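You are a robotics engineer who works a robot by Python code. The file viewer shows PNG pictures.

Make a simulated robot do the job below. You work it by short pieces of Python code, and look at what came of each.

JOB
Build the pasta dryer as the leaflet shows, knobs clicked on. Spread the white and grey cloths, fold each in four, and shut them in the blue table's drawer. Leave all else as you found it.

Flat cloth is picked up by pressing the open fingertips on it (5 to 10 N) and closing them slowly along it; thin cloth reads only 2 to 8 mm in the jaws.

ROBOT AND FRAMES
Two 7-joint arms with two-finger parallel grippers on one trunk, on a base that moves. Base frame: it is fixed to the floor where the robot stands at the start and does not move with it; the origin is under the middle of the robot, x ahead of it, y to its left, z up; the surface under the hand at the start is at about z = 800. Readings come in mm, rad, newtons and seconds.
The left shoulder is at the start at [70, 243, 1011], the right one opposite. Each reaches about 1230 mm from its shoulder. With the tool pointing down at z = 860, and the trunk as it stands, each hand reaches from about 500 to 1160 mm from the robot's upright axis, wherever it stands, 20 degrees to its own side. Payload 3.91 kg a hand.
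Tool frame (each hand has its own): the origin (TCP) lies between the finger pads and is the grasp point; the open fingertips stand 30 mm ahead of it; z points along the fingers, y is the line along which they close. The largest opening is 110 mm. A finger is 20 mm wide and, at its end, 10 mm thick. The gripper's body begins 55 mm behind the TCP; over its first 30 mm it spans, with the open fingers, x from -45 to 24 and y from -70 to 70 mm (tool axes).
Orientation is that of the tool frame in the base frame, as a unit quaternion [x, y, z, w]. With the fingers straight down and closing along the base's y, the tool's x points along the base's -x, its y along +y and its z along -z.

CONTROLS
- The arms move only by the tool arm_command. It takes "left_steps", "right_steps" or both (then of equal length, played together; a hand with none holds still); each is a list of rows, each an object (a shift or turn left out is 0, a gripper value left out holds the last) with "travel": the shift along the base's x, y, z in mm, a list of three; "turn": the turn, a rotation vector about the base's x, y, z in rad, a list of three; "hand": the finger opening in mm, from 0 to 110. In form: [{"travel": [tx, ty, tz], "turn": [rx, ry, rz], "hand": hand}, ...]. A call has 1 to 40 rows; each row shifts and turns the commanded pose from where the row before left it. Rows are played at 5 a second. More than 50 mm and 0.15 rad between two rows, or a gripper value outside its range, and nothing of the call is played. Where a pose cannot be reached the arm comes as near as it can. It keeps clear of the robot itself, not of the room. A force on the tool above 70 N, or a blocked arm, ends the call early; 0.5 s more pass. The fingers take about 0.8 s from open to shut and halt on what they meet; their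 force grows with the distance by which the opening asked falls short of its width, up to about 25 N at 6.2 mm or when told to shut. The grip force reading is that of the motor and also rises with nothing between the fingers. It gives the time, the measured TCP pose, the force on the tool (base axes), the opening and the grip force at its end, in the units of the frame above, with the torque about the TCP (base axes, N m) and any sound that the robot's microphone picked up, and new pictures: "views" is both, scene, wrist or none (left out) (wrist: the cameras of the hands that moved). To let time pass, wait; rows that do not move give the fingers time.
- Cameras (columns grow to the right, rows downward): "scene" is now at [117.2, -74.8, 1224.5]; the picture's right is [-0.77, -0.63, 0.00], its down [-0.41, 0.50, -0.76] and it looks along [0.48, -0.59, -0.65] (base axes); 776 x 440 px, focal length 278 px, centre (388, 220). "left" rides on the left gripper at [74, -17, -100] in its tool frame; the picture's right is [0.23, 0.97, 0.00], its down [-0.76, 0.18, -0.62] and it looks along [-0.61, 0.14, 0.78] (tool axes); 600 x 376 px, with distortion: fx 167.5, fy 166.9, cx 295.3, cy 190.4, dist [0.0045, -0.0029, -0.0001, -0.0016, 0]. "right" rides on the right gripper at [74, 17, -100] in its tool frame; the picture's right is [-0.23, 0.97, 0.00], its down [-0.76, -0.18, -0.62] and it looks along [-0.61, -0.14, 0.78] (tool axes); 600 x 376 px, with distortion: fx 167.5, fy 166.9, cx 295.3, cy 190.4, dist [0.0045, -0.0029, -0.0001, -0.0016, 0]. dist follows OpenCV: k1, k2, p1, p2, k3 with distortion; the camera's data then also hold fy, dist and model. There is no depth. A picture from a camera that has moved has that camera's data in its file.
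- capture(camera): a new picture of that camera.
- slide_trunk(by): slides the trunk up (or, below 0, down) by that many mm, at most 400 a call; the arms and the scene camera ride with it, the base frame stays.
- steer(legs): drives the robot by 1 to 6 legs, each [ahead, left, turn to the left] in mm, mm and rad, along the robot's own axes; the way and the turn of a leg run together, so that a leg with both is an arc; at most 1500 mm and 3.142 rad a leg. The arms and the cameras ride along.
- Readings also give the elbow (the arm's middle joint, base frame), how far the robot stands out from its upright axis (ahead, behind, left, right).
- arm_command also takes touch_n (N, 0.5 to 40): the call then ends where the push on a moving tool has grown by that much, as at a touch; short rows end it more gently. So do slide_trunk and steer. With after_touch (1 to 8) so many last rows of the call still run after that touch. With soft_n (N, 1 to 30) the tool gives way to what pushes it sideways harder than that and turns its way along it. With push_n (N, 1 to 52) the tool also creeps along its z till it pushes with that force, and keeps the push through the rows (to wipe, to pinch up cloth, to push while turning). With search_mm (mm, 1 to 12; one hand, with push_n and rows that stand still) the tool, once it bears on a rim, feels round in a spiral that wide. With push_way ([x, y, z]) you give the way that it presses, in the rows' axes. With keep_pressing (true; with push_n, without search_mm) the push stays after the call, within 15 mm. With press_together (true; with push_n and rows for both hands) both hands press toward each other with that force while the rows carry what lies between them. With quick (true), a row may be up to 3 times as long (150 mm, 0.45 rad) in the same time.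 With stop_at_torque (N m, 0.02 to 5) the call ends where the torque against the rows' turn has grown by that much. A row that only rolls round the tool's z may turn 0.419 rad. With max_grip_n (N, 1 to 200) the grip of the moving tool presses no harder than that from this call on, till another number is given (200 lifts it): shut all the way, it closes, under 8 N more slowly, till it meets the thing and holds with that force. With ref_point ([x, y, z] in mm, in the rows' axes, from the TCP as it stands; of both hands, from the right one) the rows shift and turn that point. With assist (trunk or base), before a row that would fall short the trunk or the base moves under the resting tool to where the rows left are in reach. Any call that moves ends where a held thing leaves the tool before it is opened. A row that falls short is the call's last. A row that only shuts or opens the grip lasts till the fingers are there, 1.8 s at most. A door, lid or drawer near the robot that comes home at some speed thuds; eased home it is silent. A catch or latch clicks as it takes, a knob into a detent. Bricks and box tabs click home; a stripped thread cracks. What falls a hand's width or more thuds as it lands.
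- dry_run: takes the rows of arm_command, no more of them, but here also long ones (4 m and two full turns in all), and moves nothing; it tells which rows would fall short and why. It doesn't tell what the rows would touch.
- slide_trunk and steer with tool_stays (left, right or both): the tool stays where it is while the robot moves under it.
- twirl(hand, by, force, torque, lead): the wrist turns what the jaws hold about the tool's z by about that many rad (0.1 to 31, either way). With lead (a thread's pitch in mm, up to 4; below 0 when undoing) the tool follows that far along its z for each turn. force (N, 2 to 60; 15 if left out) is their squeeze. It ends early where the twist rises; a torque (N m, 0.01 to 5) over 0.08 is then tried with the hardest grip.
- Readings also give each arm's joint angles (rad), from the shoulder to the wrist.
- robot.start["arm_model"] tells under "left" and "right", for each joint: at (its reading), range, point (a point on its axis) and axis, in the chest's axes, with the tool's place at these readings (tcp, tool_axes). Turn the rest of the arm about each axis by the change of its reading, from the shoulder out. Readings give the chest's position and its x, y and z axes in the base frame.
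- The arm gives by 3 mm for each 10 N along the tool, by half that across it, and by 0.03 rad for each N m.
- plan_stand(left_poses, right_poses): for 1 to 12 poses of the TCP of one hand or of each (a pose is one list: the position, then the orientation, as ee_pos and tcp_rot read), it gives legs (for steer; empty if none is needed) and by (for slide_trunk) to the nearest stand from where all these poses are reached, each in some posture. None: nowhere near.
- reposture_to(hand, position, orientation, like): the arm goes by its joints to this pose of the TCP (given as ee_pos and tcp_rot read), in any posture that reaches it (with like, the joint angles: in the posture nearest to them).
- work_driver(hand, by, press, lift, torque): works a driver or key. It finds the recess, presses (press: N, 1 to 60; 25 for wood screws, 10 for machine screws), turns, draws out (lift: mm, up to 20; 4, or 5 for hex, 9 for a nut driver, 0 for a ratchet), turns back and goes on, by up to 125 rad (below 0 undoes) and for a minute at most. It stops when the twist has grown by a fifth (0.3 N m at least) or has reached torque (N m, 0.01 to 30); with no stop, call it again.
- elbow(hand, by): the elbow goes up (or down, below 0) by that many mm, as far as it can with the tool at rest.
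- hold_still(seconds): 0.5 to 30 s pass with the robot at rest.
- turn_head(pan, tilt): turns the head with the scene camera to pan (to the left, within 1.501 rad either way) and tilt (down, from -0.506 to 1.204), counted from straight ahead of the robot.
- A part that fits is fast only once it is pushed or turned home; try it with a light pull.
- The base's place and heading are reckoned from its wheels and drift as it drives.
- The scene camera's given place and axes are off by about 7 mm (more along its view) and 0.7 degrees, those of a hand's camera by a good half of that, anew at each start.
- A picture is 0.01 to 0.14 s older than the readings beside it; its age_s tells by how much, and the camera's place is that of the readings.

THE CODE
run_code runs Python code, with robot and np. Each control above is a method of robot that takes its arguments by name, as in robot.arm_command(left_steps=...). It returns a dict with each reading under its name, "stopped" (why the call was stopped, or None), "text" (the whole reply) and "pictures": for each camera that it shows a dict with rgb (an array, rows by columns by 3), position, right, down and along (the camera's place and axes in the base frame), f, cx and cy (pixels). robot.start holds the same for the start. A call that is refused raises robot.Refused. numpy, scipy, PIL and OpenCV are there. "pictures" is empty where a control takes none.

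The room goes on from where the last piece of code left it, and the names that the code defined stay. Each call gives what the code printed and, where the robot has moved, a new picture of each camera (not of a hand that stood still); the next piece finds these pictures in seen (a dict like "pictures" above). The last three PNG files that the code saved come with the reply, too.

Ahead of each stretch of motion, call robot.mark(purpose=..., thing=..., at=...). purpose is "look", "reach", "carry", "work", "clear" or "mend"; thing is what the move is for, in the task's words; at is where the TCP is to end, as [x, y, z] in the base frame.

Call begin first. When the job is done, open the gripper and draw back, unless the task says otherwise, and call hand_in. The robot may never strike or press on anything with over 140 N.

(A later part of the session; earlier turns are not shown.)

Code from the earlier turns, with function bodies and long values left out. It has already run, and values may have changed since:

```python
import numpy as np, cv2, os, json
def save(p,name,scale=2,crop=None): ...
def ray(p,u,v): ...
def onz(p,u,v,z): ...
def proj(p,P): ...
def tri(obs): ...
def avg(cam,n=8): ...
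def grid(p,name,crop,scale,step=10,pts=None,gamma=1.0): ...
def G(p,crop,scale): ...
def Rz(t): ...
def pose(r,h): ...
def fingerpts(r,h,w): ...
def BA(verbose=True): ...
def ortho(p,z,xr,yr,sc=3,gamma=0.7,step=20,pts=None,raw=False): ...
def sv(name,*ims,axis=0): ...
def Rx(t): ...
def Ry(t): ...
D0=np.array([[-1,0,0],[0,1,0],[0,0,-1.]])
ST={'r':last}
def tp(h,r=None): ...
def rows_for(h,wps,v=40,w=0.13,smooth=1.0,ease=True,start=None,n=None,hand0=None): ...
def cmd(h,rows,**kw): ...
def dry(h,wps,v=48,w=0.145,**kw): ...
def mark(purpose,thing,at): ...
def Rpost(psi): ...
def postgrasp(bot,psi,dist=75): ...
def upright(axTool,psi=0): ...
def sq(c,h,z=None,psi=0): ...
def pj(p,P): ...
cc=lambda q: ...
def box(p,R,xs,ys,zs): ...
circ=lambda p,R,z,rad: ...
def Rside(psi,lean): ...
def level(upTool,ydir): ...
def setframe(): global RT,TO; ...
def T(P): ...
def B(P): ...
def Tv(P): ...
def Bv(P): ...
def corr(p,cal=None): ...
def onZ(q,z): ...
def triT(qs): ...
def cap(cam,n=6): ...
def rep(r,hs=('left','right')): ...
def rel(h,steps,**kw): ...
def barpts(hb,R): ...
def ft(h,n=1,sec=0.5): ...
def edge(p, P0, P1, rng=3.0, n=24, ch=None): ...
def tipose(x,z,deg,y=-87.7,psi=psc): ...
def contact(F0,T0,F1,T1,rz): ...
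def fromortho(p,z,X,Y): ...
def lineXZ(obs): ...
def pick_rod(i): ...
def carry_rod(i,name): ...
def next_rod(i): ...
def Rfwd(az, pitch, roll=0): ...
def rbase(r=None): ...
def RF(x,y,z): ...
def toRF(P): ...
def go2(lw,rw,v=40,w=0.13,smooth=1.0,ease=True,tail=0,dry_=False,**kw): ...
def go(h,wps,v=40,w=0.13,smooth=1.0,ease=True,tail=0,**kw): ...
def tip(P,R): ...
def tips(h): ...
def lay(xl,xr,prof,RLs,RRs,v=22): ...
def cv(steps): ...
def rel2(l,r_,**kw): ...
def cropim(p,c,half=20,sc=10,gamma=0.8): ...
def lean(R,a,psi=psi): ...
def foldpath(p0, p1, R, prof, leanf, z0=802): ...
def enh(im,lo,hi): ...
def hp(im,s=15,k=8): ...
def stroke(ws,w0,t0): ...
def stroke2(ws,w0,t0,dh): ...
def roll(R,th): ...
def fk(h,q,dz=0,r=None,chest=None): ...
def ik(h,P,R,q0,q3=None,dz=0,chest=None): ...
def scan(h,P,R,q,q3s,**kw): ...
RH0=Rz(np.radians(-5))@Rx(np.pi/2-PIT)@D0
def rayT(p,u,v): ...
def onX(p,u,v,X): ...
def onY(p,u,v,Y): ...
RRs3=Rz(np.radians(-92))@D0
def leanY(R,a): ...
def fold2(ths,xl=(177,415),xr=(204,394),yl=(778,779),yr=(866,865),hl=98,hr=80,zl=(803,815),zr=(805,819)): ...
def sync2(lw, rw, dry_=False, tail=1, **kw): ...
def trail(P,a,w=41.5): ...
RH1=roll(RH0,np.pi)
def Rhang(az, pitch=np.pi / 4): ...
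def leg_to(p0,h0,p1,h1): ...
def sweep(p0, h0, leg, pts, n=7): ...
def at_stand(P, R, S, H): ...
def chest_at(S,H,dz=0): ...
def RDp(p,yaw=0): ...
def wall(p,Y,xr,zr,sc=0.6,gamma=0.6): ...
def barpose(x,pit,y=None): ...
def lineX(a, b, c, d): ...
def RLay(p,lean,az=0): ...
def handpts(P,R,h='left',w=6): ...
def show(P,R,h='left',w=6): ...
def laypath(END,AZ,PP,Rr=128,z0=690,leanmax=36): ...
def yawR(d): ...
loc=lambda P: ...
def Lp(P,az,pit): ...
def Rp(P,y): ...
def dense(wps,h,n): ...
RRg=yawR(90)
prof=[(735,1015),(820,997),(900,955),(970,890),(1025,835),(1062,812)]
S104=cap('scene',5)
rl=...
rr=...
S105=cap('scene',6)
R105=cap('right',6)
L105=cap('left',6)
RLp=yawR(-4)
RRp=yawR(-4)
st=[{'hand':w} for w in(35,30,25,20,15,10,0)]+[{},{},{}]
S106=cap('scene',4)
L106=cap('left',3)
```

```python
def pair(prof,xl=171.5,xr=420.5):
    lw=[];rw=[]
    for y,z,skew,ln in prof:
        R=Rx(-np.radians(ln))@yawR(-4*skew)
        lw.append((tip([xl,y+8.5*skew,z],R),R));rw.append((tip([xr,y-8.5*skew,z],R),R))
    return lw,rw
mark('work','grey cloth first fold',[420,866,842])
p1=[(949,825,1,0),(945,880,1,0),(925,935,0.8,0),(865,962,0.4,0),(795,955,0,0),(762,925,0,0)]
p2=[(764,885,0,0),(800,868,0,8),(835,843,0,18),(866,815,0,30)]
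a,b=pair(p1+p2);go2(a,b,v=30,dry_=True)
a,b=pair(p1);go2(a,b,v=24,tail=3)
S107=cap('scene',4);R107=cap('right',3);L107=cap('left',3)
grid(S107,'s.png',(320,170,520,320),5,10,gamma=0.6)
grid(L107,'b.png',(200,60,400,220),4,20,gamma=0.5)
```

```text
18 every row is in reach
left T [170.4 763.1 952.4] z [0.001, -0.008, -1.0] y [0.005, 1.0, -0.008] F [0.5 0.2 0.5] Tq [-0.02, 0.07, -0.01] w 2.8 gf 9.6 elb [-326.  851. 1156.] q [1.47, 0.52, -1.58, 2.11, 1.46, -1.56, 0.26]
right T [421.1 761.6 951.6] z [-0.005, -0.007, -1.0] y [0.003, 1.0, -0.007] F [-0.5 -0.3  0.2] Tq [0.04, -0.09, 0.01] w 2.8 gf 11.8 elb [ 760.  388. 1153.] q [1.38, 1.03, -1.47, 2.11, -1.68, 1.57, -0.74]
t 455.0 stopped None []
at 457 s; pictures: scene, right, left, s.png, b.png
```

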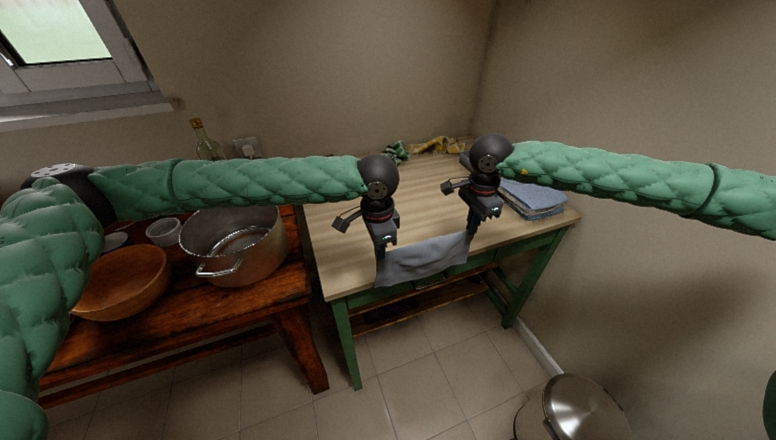

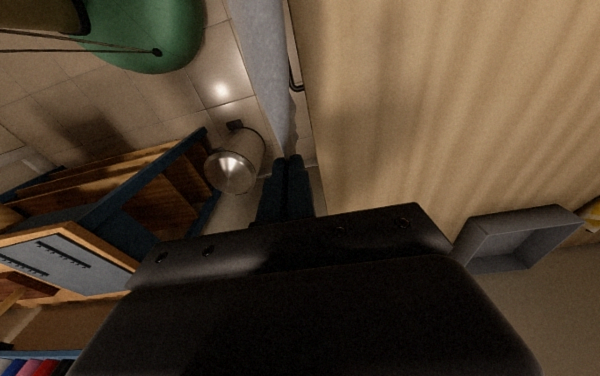

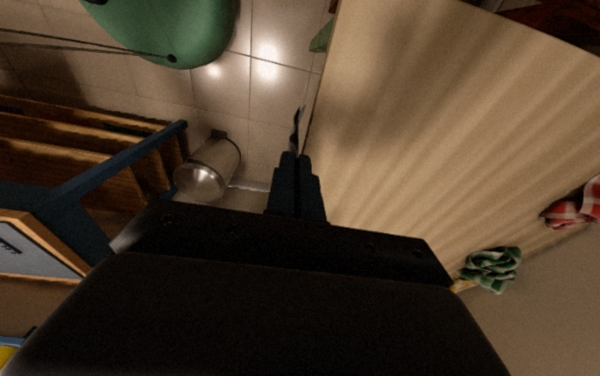

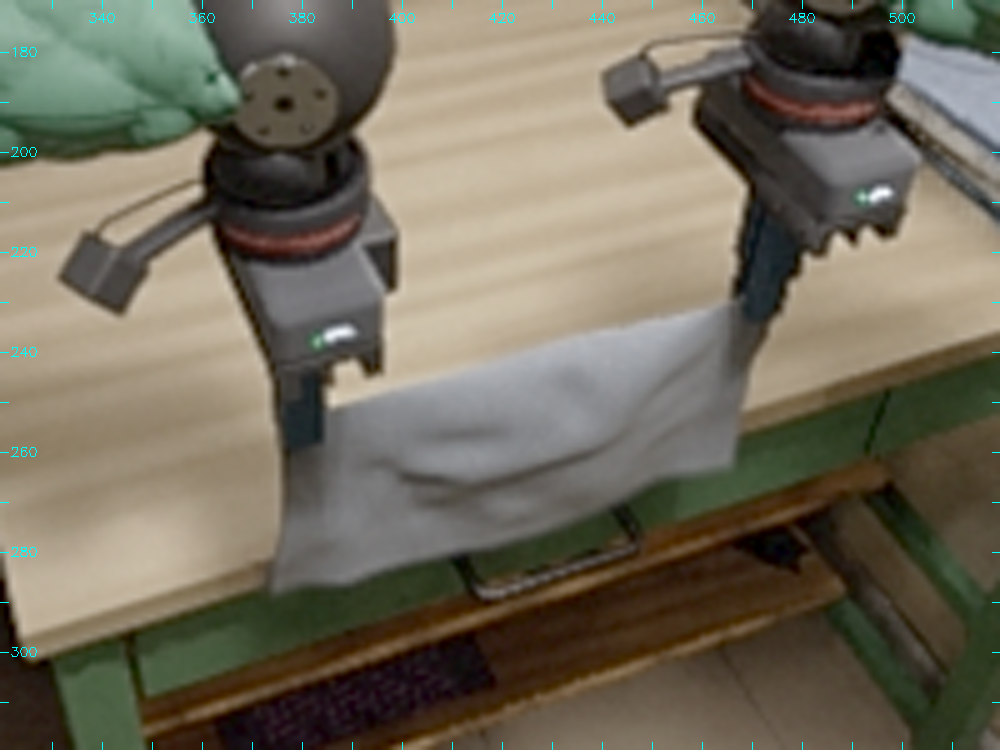

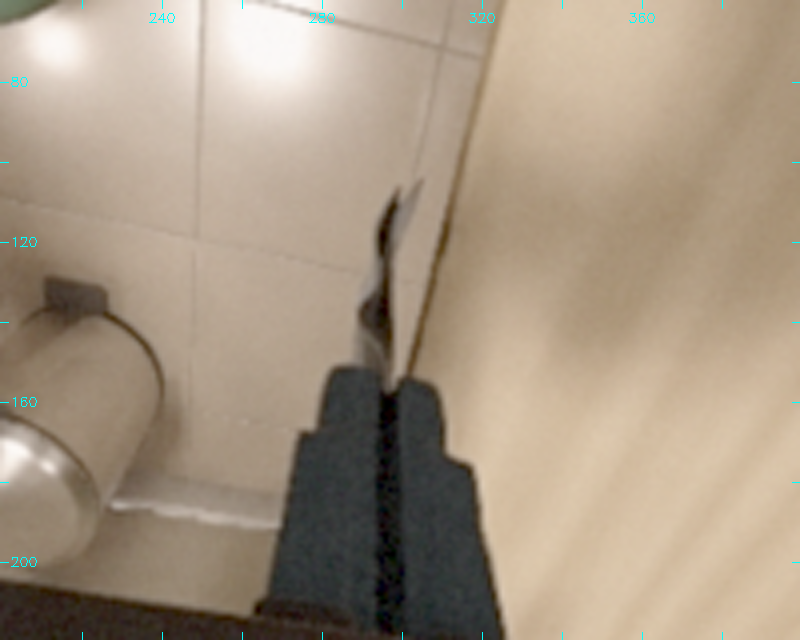

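```python
a,b=pair(p2);go2(a,b,v=18,tail=2)
print(tips('left'),tips('right'))
S108=cap('scene',5);R108=cap('right',4);L108=cap('left',4)
sv('a.png',ortho(S108,802,(110,470),(720,940),2.4,step=20,gamma=0.6),ortho(L108,802,(110,470),(720,940),2.4,step=20,gamma=0.6),axis=1)
grid(L108,'b.png',(160,60,360,220),4.5,20,gamma=0.5)
```

```text
left T [171.9 880.8 840.3] z [-0.001, -0.493, -0.87] y [-0.008, 0.87, -0.493] F [ 0.2 -0.1  0.4] Tq [0.05, 0.03, -0.02] w 2.8 gf 8.9 elb [-313.  838. 1070.] q [1.29, 0.48, -1.54, 1.62, 1.81, -1.58, -0.2]
right T [420.  881.2 840.6] z [0.001, -0.496, -0.868] y [-0.001, 0.868, -0.496] F [-0.5 -0.2  0.4] Tq [0.07, -0.08, 0.04] w 2.5 gf 11.6 elb [ 666.  542. 1113.] q [1.36, 0.69, -1.61, 1.53, -1.44, 1.81, -0.96]
t 460.3 stopped None []
[171.9 866.  814.2] [420.  866.3 814.6]
at 461 s; pictures: scene, right, left, a.png, b.png
```

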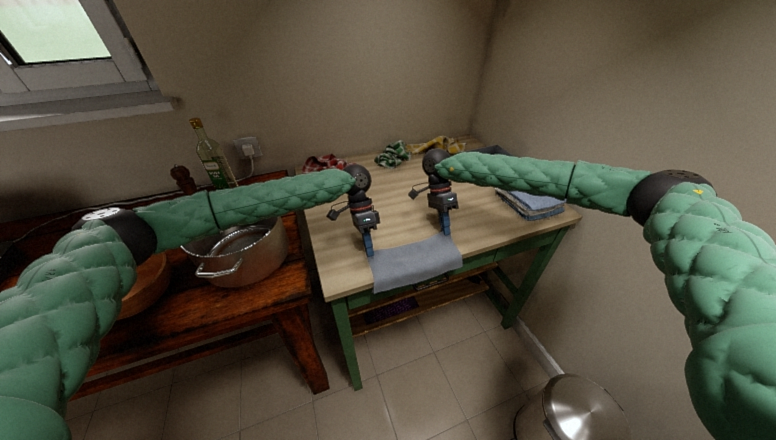

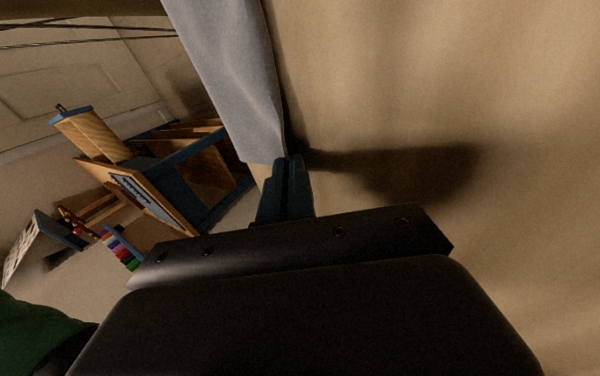

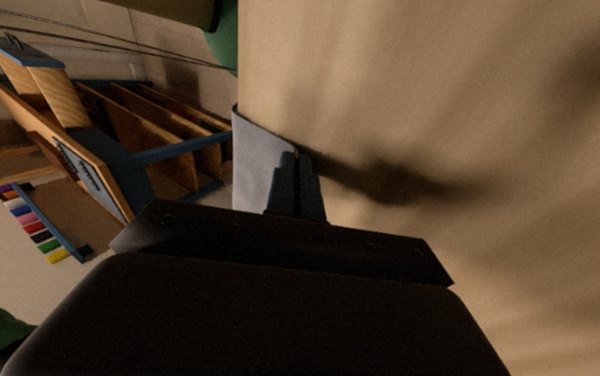

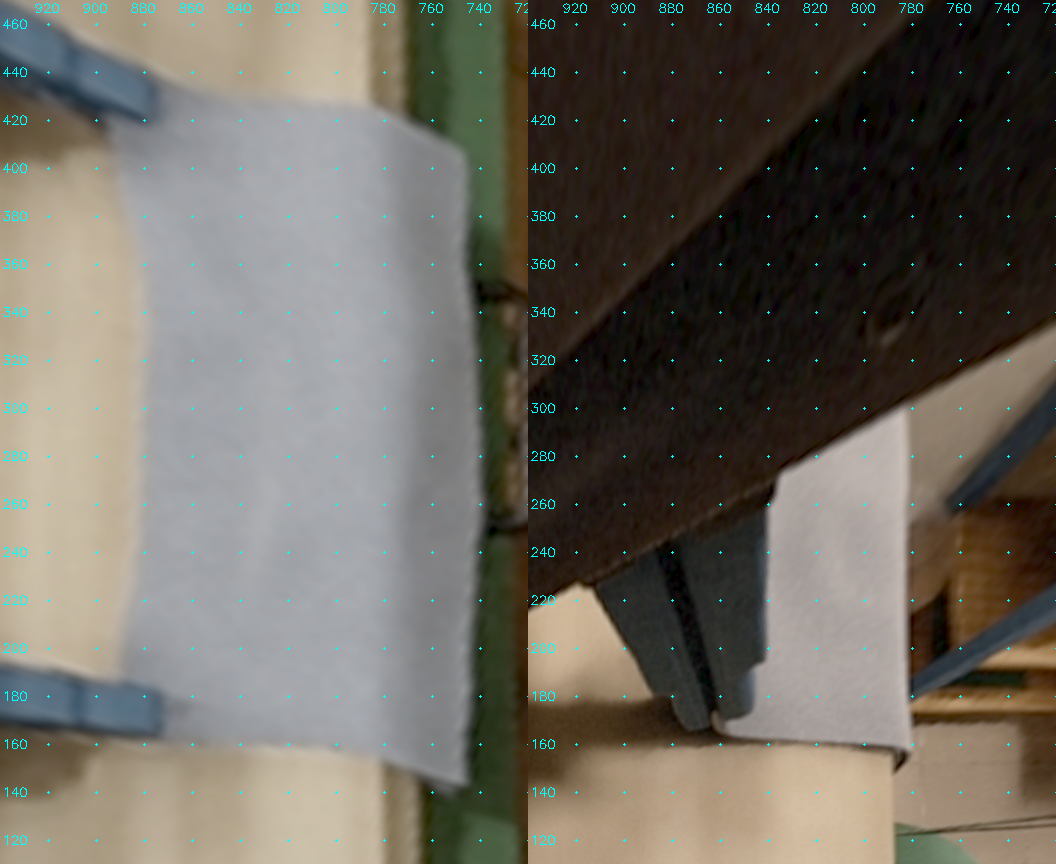

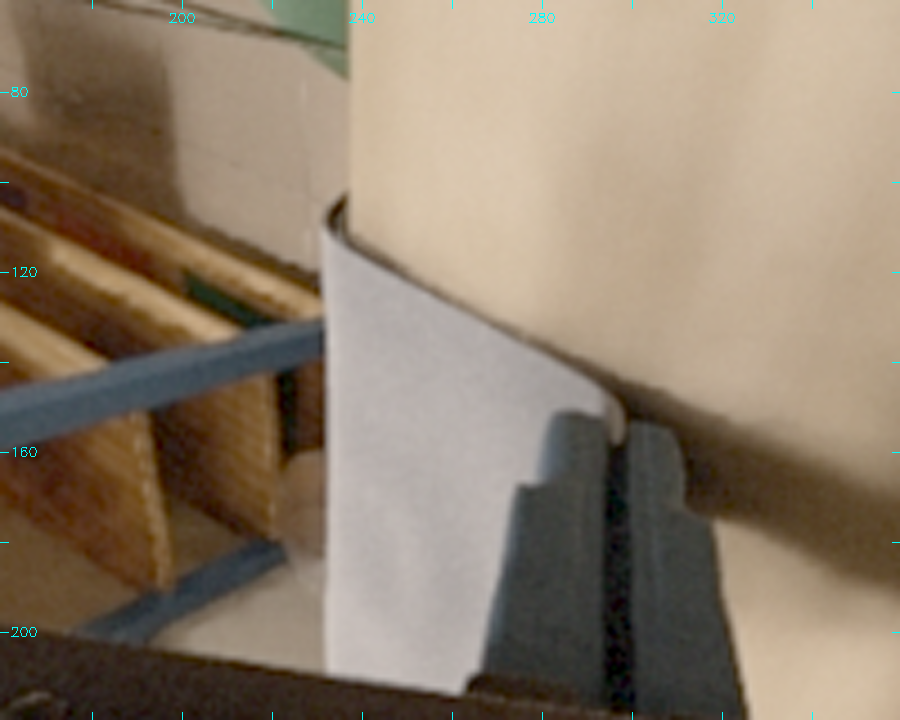

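```python
print([onY(S108,*pj(S108,[x,y,802]),777).round().tolist() for x,y in ((143,745),(280,739),(405,745))])
a,b=pair([(875,813,0,32)]);go2(a,b,v=10,tail=1)
mark('clear','grey cloth crease',[172,890,850])
R=tp('left')[1]
rel('left',[{'hand':14,'travel':-5*R[:,1]},{'hand':26,'travel':-6*R[:,1]},{'travel':[0,8,1]},{'travel':[0,10,2]},{'travel':[0,4,10]},{'travel':[0,-4,20]},{}])
L109=cap('left',4);S109=cap('scene',4)
sv('a.png',ortho(S109,802,(110,470),(720,940),2.4,step=20,gamma=0.6),ortho(L109,802,(110,470),(720,940),2.4,step=20,gamma=0.6),axis=1)
print([onY(S109,*pj(S109,[x,y,802]),777).round().tolist() for x,y in ((143,750),)])
```

```text
[[151.0, 777.0, 753.0], [302.0, 777.0, 743.0], [433.0, 777.0, 753.0]]
left T [171.6 890.1 838.9] z [0.003, -0.533, -0.846] y [0.003, 0.846, -0.533] F [ 0.4 -0.2  0.3] Tq [0.07, 0.05, -0.03] w 2.8 gf 9.4 elb [-309.  838. 1065.] q [1.28, 0.48, -1.53, 1.57, 1.85, -1.6, -0.24]
right T [420.5 891.1 839. ] z [0.003, -0.53, -0.848] y [0.001, 0.848, -0.53] F [-0.6 -0.5 -0.1] Tq [0.06, -0.09, 0.06] w 2.5 gf 11.1 elb [ 656.  558. 1129.] q [1.41, 0.66, -1.69, 1.48, -1.39, 1.8, -0.98]
t 462.3 stopped None []
left T [172.  899.  877.3] z [0.001, -0.534, -0.846] y [0.002, 0.846, -0.534] F [ 0.3 -0.2  0.3] Tq [0.06, 0.05, -0.02] w 25.8 gf 0.0 elb [-309.  843. 1085.] q [1.32, 0.48, -1.51, 1.58, 1.89, -1.64, -0.23]
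t 464.5 stopped None []
[[149.0, 777.0, 761.0]]
at 465 s; pictures: scene, right, left, a.png
```

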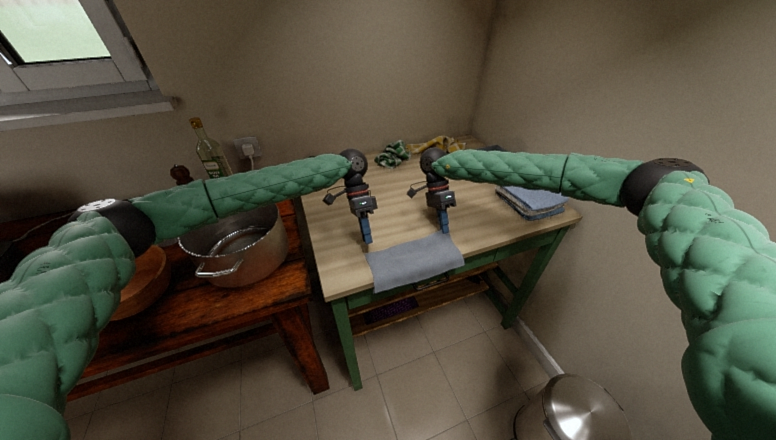

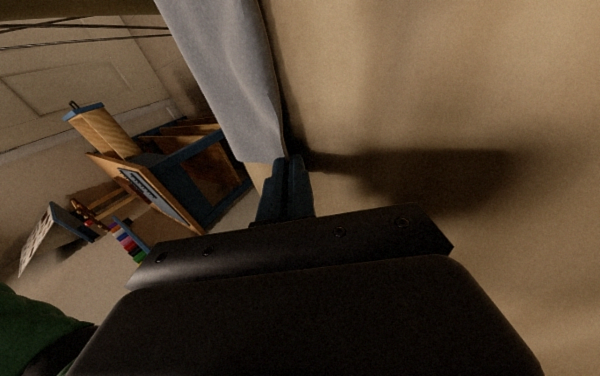

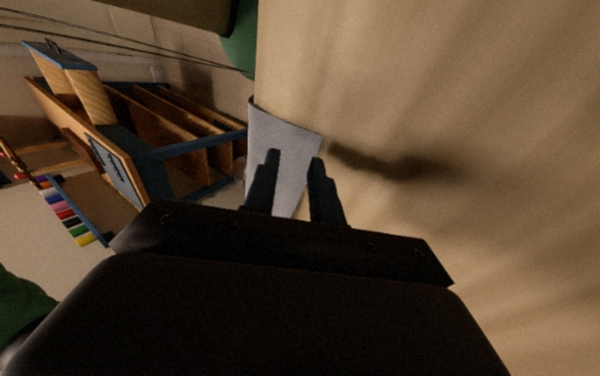

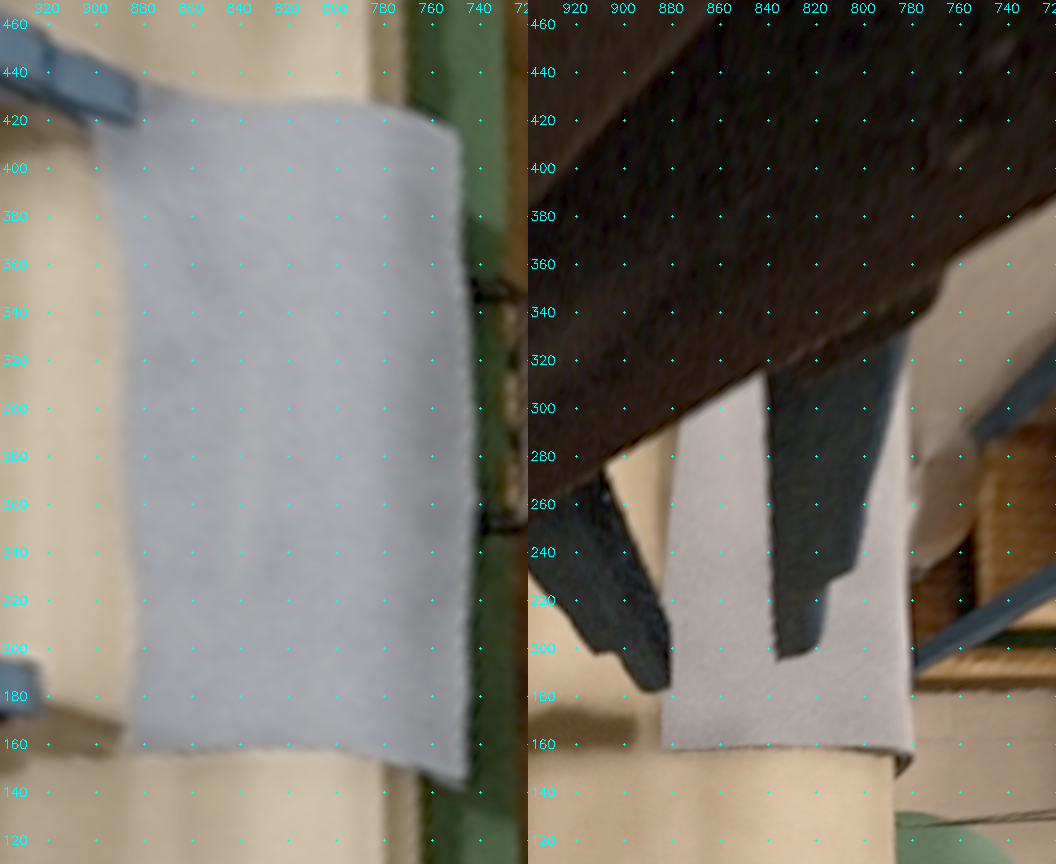

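```python
def lowtip(P,R,w,sgn=-1): # TCP for the lower finger's inner tip edge at P
    return tip(np.array(P,float)-sgn*w/2*R[:,1],R)
mark('reach','grey cloth left corners',tip([171,781,804],RH0))
wp=[(tip([172,850,865],D0),Rx(-0.15)@D0,40),(tip([172,775,860],D0),Rx(0.5)@D0,70),(lowtip([170,712,775],RH0,92),Rx(-0.1)@RH0,92),(lowtip([170,722,742],RH0,92),RH0,92)]
go('left',wp,v=28,w=0.13,tail=1)
L110=cap('left',8)
grid(L110,'a.png',(220,80,380,220),6,10,gamma=0.5)
grid(S109,'s.png',(360,260,400,300),16,5,gamma=0.6)
```

```text
left T [169.  714.7 796.7] z [0.079, 0.905, -0.419] y [0.038, 0.417, 0.908] F [0.4 0.2 0.3] Tq [-0.04, 0.03, 0.03] w 91.0 gf 0.0 elb [-175.  851. 1093.] q [1.4, 0.22, -2.2, 2.21, 0.18, -2.0, 0.74]
t 467.9 stopped None []
at 468 s; pictures: scene, left, a.png, s.png
```

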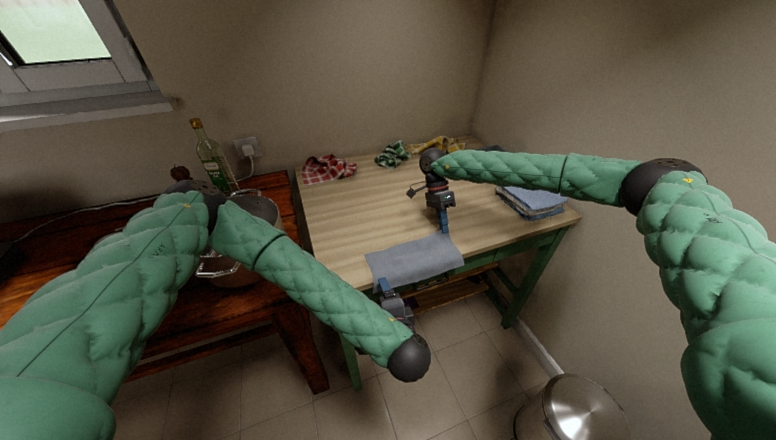

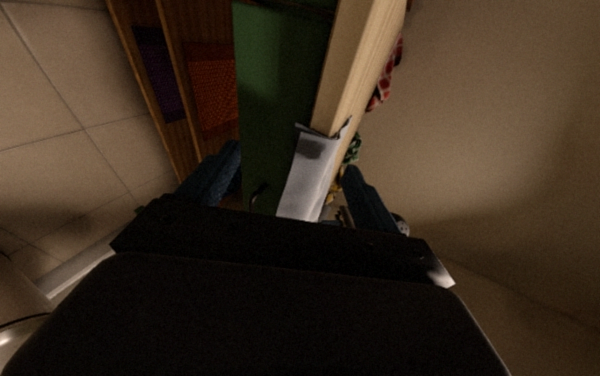

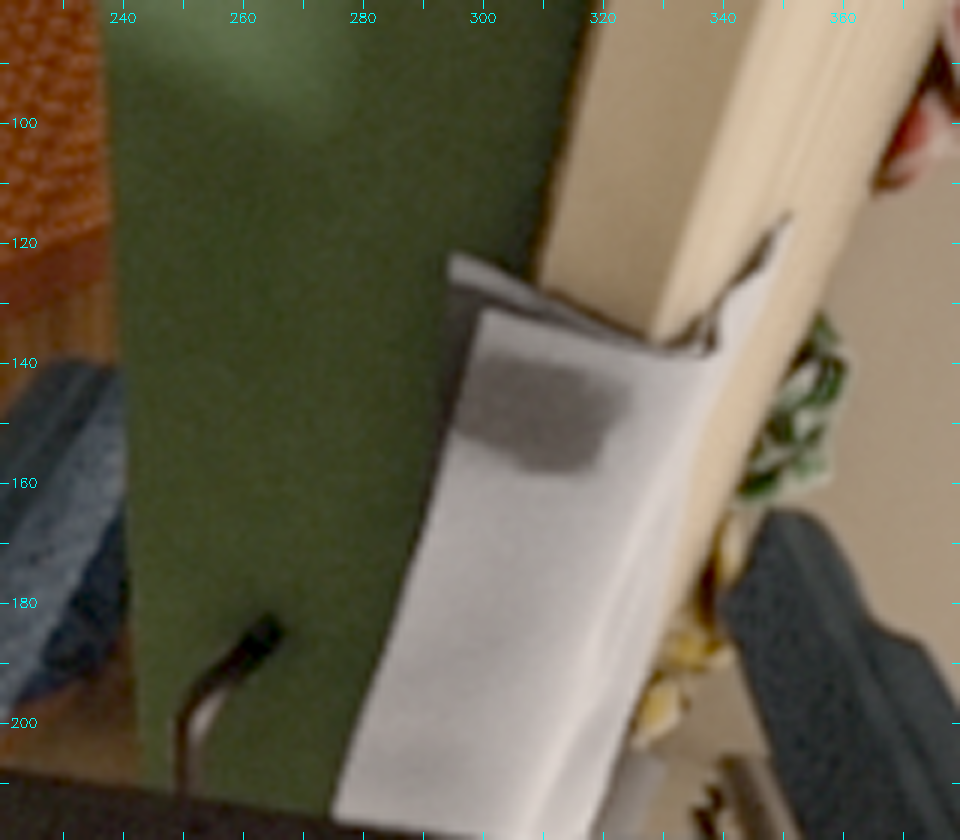

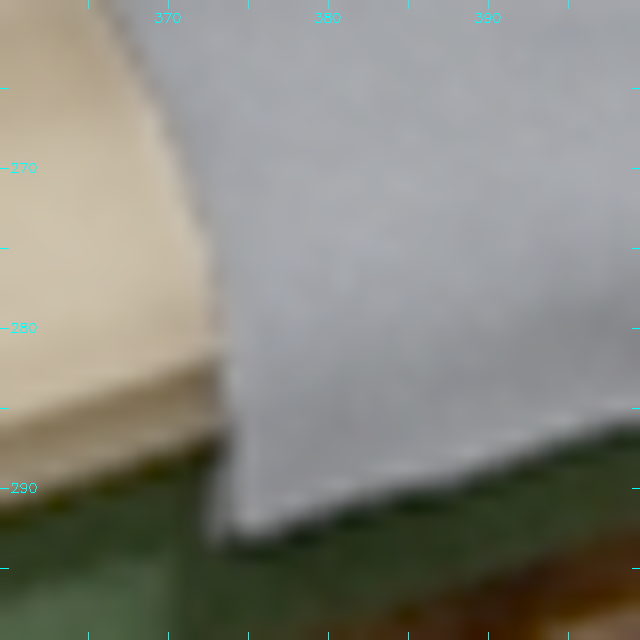

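```python
print('top',triT([(L110,300,131),(S109,374,293.3)]))
print('low',triT([(L110,294.8,121.5),(S109,372.3,293.5)]))
for uv in ((341,95),(333,120)): print('edge',onY(L110,*uv,786))
for uv in ((315,95),(310,120)): print('edge low',onY(L110,*uv,786))
for Y in (770,778,786): print(Y,'low hem',onY(L110,293,150,Y),'top hem',onY(L110,295,150,Y),onY(L110,286,180,Y))
print('handle foot',onY(L110,264,185,802),'crease',onZ((L110,351,115),806))
```

```text
top (array([149.4, 760.9, 776.8]), [array([ 1. , -1.9]), array([0.6, 0.1])])
low (array([146.2, 768.3, 767.3]), [array([ 0.8, -1.7]), array([0.6, 0.1])])
edge [119.9 786.  796.7]
edge [141.  786.  797.1]
edge low [126.1 786.  774.3]
edge low [148.3 786.  775.3]
770 low hem [177.3 770.  769.9] top hem [176.4 770.  772.1] [219.4 770.  768.7]
778 low hem [182.1 778.  767. ] top hem [181.1 778.  769.3] [226.5 778.  765.7]
786 low hem [186.9 786.  764. ] top hem [185.9 786.  766.4] [233.5 786.  762.7]
handle foot [277.8 802.  720.6] crease [147.4 844.9 806. ]
at 468 s; pictures: none, as the robot has not moved
```

```python
def scoop(path,R,w,sgn,wnew=None):
    Rn=tp('left')[1];cur=tips('left')+sgn*w/2*Rn[:,1];st=[];p=cur
    for i,q in enumerate(path):
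        d={'travel':np.array(q,float)-p};p=np.array(q,float)
        if i==0 and wnew: d['hand']=wnew;d['travel']=d['travel']+sgn*(w-wnew)/2*Rn[:,1]
        st.append(d)
    t=robot.dry_run(left_steps=cv(st))['text']
    if 'every row is in reach' not in t: raise RuntimeError(t)
    return rel('left',st+[{}],touch_n=5)
path=[(168,738,748),(168,758,751),(168,776,752),(168,788,754),(168,789,762),(168,785,767),(168,780,770),(168,775,774),(168,773,780)]
scoop(path,RH0,91,-1,76)
L111=cap('left',6)
grid(L111,'a.png',(220,90,380,220),6,10,gamma=0.5)
R=tp('left')[1];print(tips('left'),tips('left')-38*R[:,1])
```

```text
left T [166.9 761.4 827.4] z [0.079, 0.903, -0.422] y [0.04, 0.42, 0.907] F [0.3 0.5 0.3] Tq [-0.06, 0.04, 0.02] w 76.0 gf 0.0 elb [-205.  859. 1132.] q [1.47, 0.28, -2.17, 2.21, 0.21, -1.92, 0.69]
t 472.1 stopped None []
[169.3 788.5 814.8] [167.7 772.6 780.3]
at 472 s; pictures: scene, left, a.png
```

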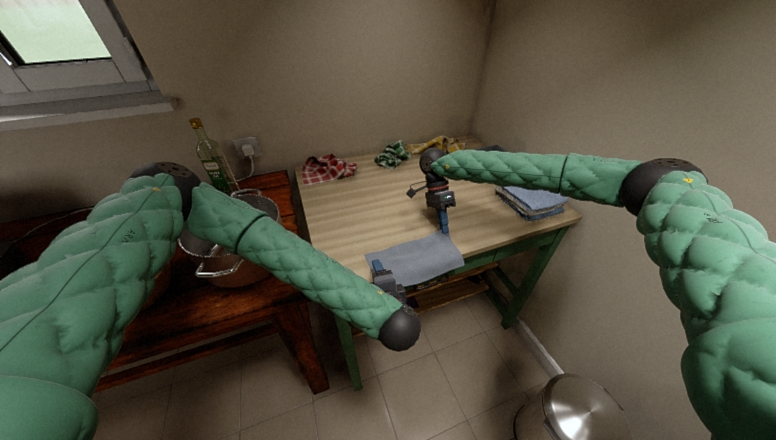

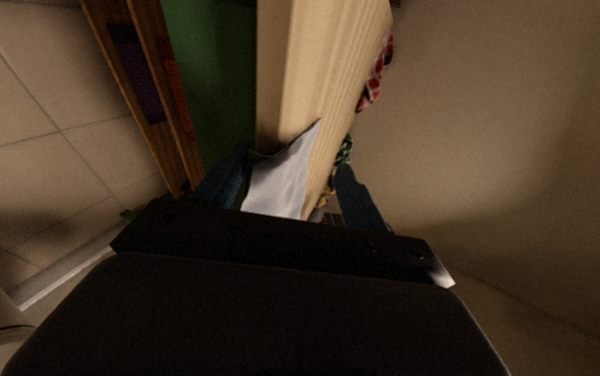

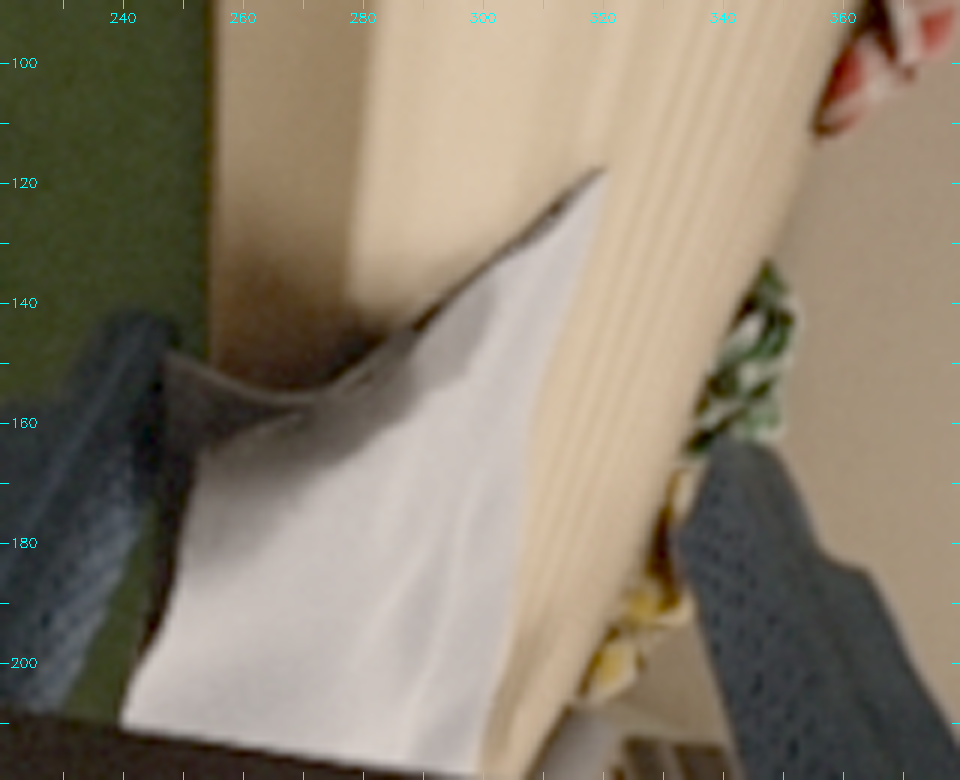

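```python
import inspect
rep(ST['r'])
S112=cap('scene');L112=cap('left');R112=cap('right')
grid(S112,'a.png',(200,100,600,400),2.5,step=10,gamma=0.8)
grid(L112,'b.png',(100,60,500,376),2.5,step=10,gamma=0.7)
grid(R112,'c.png',(100,60,500,376),2.5,step=10,gamma=0.7)
```

```text
left T [166.9 761.4 827.4] z [0.079, 0.903, -0.422] y [0.04, 0.42, 0.907] F [0.3 0.5 0.3] Tq [-0.06, 0.04, 0.02] w 76.0 gf 0.0 elb [-205.  859. 1132.] q [1.47, 0.28, -2.17, 2.21, 0.21, -1.92, 0.69]
right T [420.5 891.  839. ] z [0.003, -0.53, -0.848] y [0.001, 0.848, -0.53] F [-0.3 -0.1  0.2] Tq [0.04, -0.05, 0.03] w 2.5 gf 11.5 elb [ 655.  559. 1129.] q [1.41, 0.66, -1.69, 1.48, -1.39, 1.8, -0.98]
t 472.1 stopped None []
at 472 s; pictures: a.png, b.png, c.png
```

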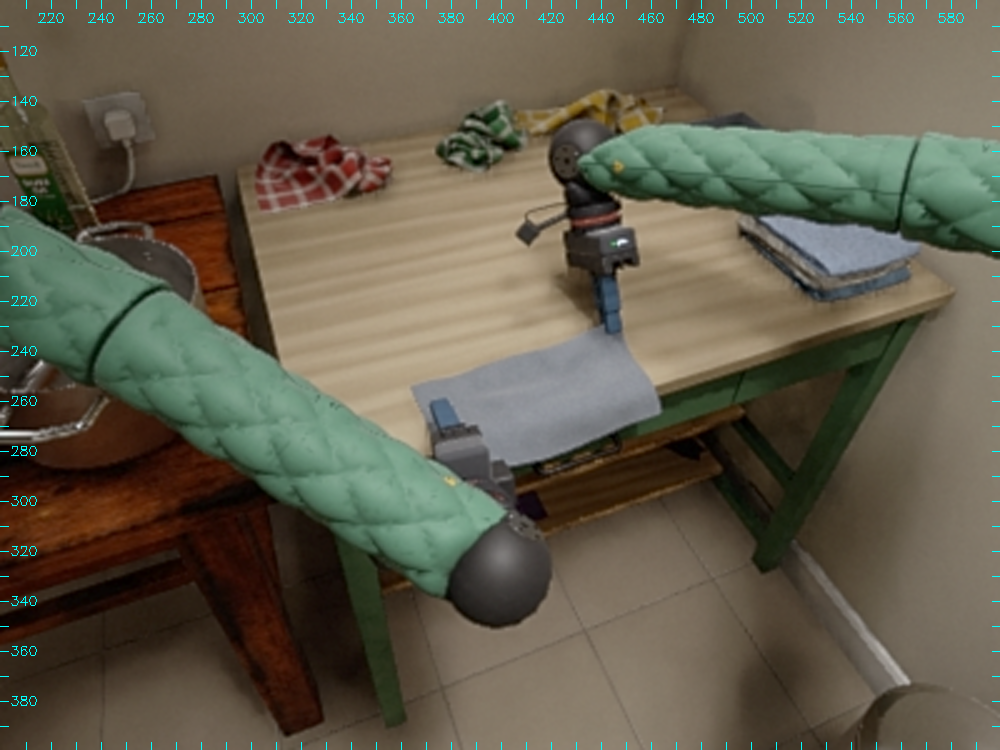

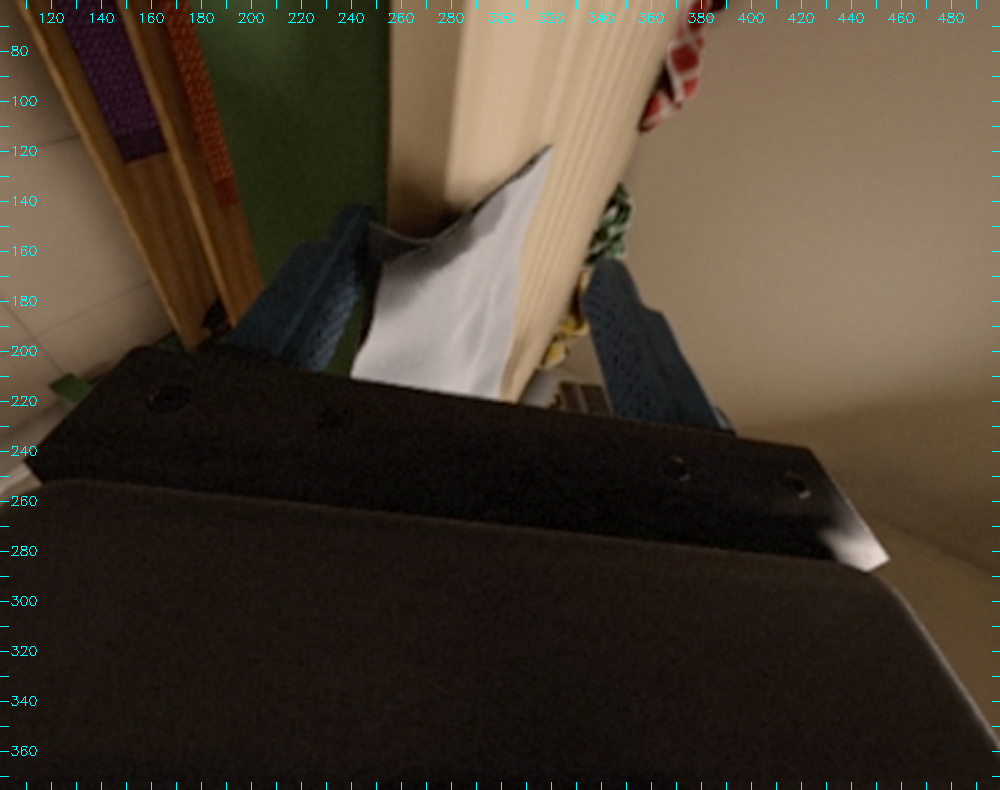

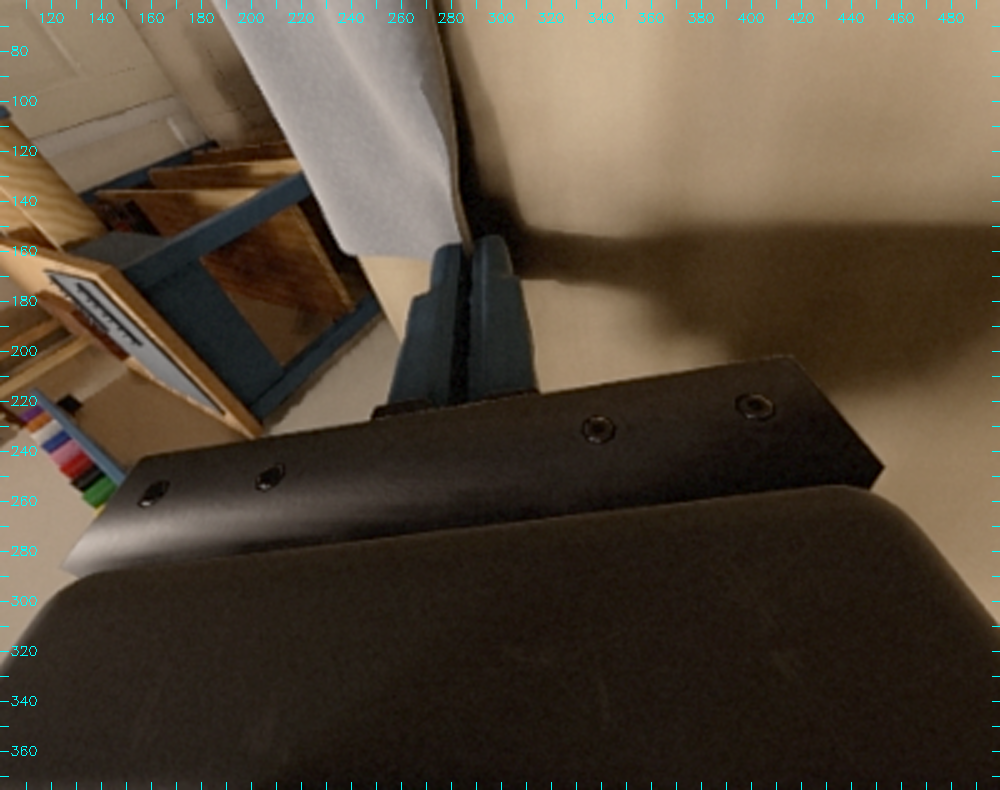

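```python
mark('reach','grey cloth',[168,753,817])
rel('left',[{'hand':w,'travel':[0,-1.0,-1.2]} for w in(68,60,52,44,36,28,20,12)]+[{'hand':0,'travel':[0,-1,-0.8]},{},{},{}])
print(tips('left'))
S113=cap('scene');L113=cap('left');R113=cap('right')
grid(S113,'a.png',(330,200,490,320),6,step=10,gamma=0.8)
grid(L113,'b.png',(220,100,360,230),7,step=10,gamma=0.6)
sv('c.png',ortho(S113,803,(120,470),(730,930),sc=3))
```

```text
left T [167.7 752.3 816.7] z [0.081, 0.905, -0.419] y [0.037, 0.417, 0.908] F [0.1 0.6 1.1] Tq [0.01, 0.01, 0.03] w 3.8 gf 8.4 elb [-199.  857. 1122.] q [1.45, 0.27, -2.18, 2.2, 0.2, -1.93, 0.71]
t 474.8 stopped None []
[170.1 779.5 804.1]
at 475 s; pictures: scene, left, a.png, b.png, c.png
```

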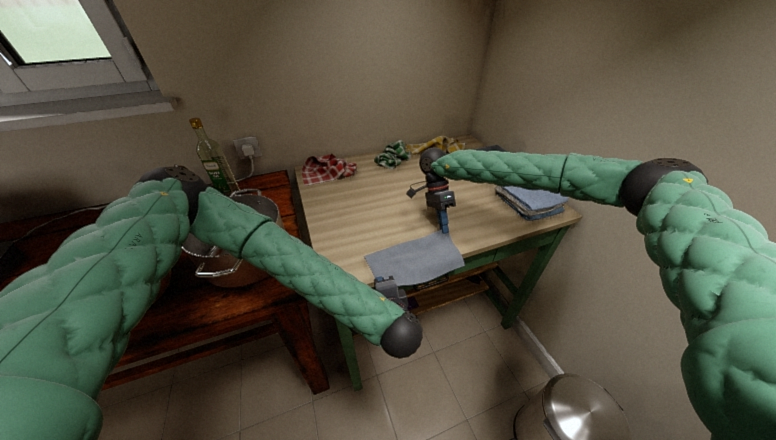

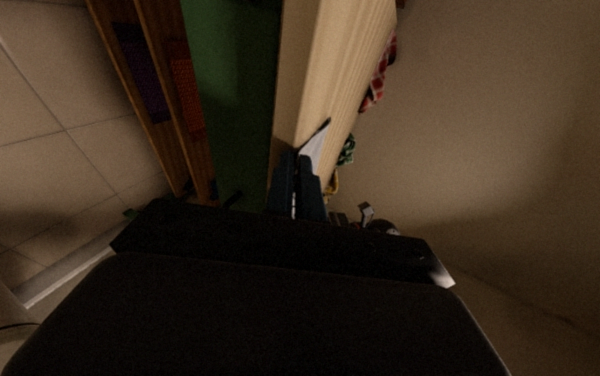

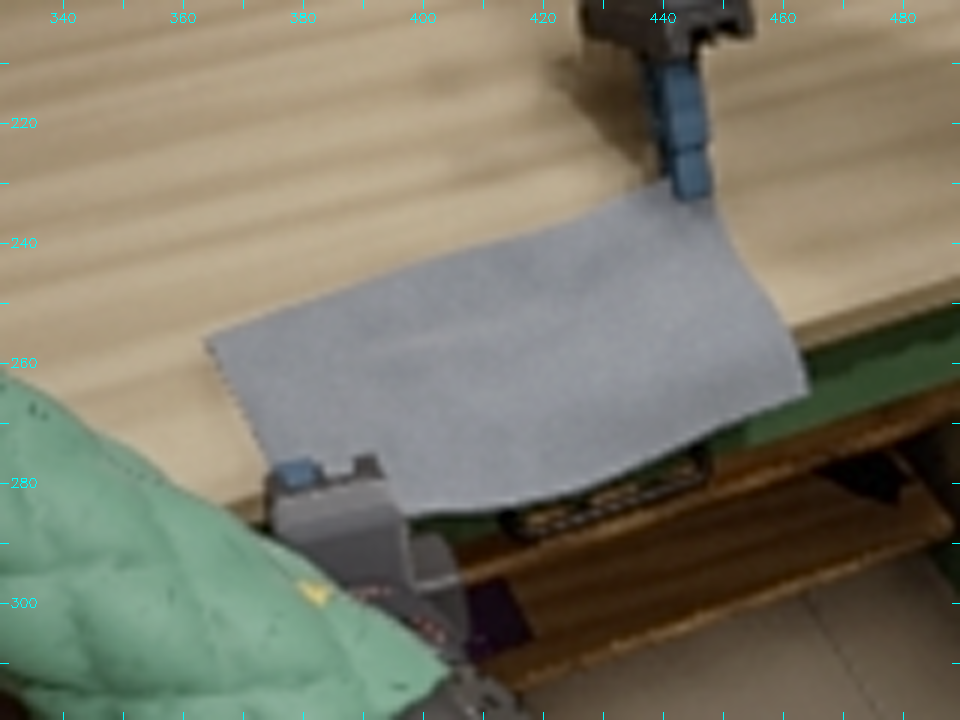

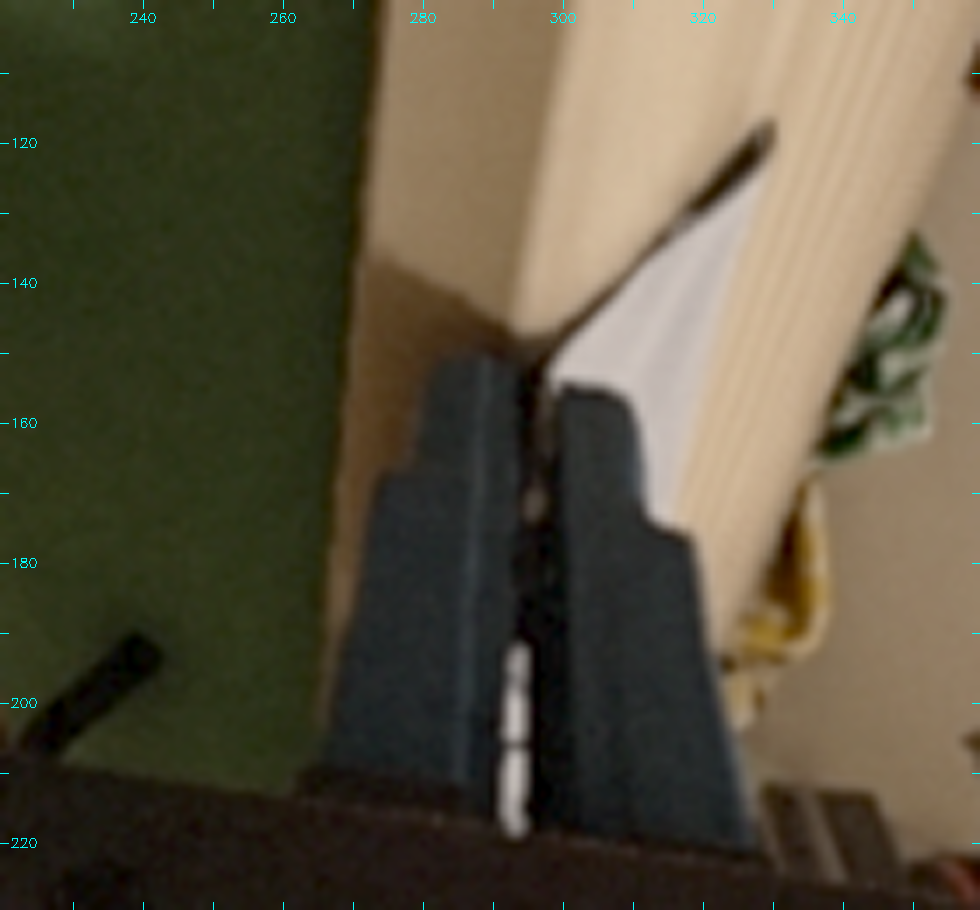

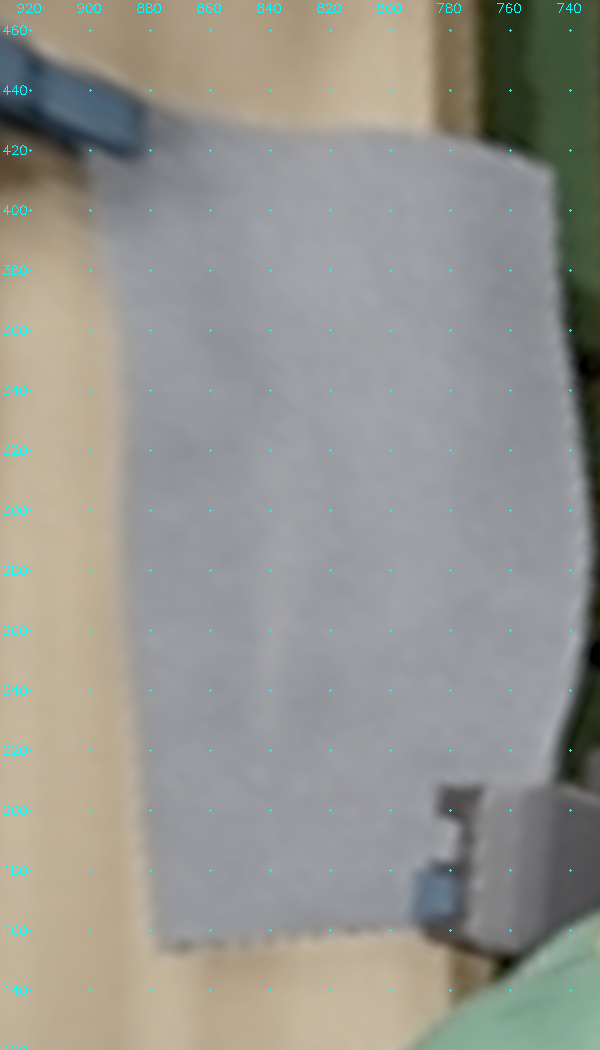

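```python
print(onZ((S113,363.8,256.3),804),onZ((S113,363.8,256.3),808))
print(onZ((L113,329.5,117.5),803),onZ((L113,329.5,117.5),806))
print(triT([(S113,363.8,256.3),(L113,329.5,119)]))
print(RRs3.round(3))
print(RH0.round(3),RH1.round(3))
grid(R113,'a.png',(150,0,350,200),5,step=10,gamma=0.7)
grid(L113,'b.png',(290,100,350,160),14,step=5,gamma=0.6)
```

```text
[153.5 874.8 804. ] [152.8 871.4 808. ]
[154.8 875.4 803. ] [149.9 859.7 806. ]
(array([154.7, 874.2, 804. ]), [array([0.4, 0. ]), array([ 0.5, -1.1])])
[[ 0.  1.  0.]
 [ 1. -0.  0.]
 [ 0.  0. -1.]]
[[-1.   0.   0.1]
 [ 0.1  0.4  0.9]
 [ 0.   0.9 -0.4]] [[ 1.  -0.   0.1]
 [-0.1 -0.4  0.9]
 [ 0.  -0.9 -0.4]]
at 475 s; pictures: a.png, b.png
```

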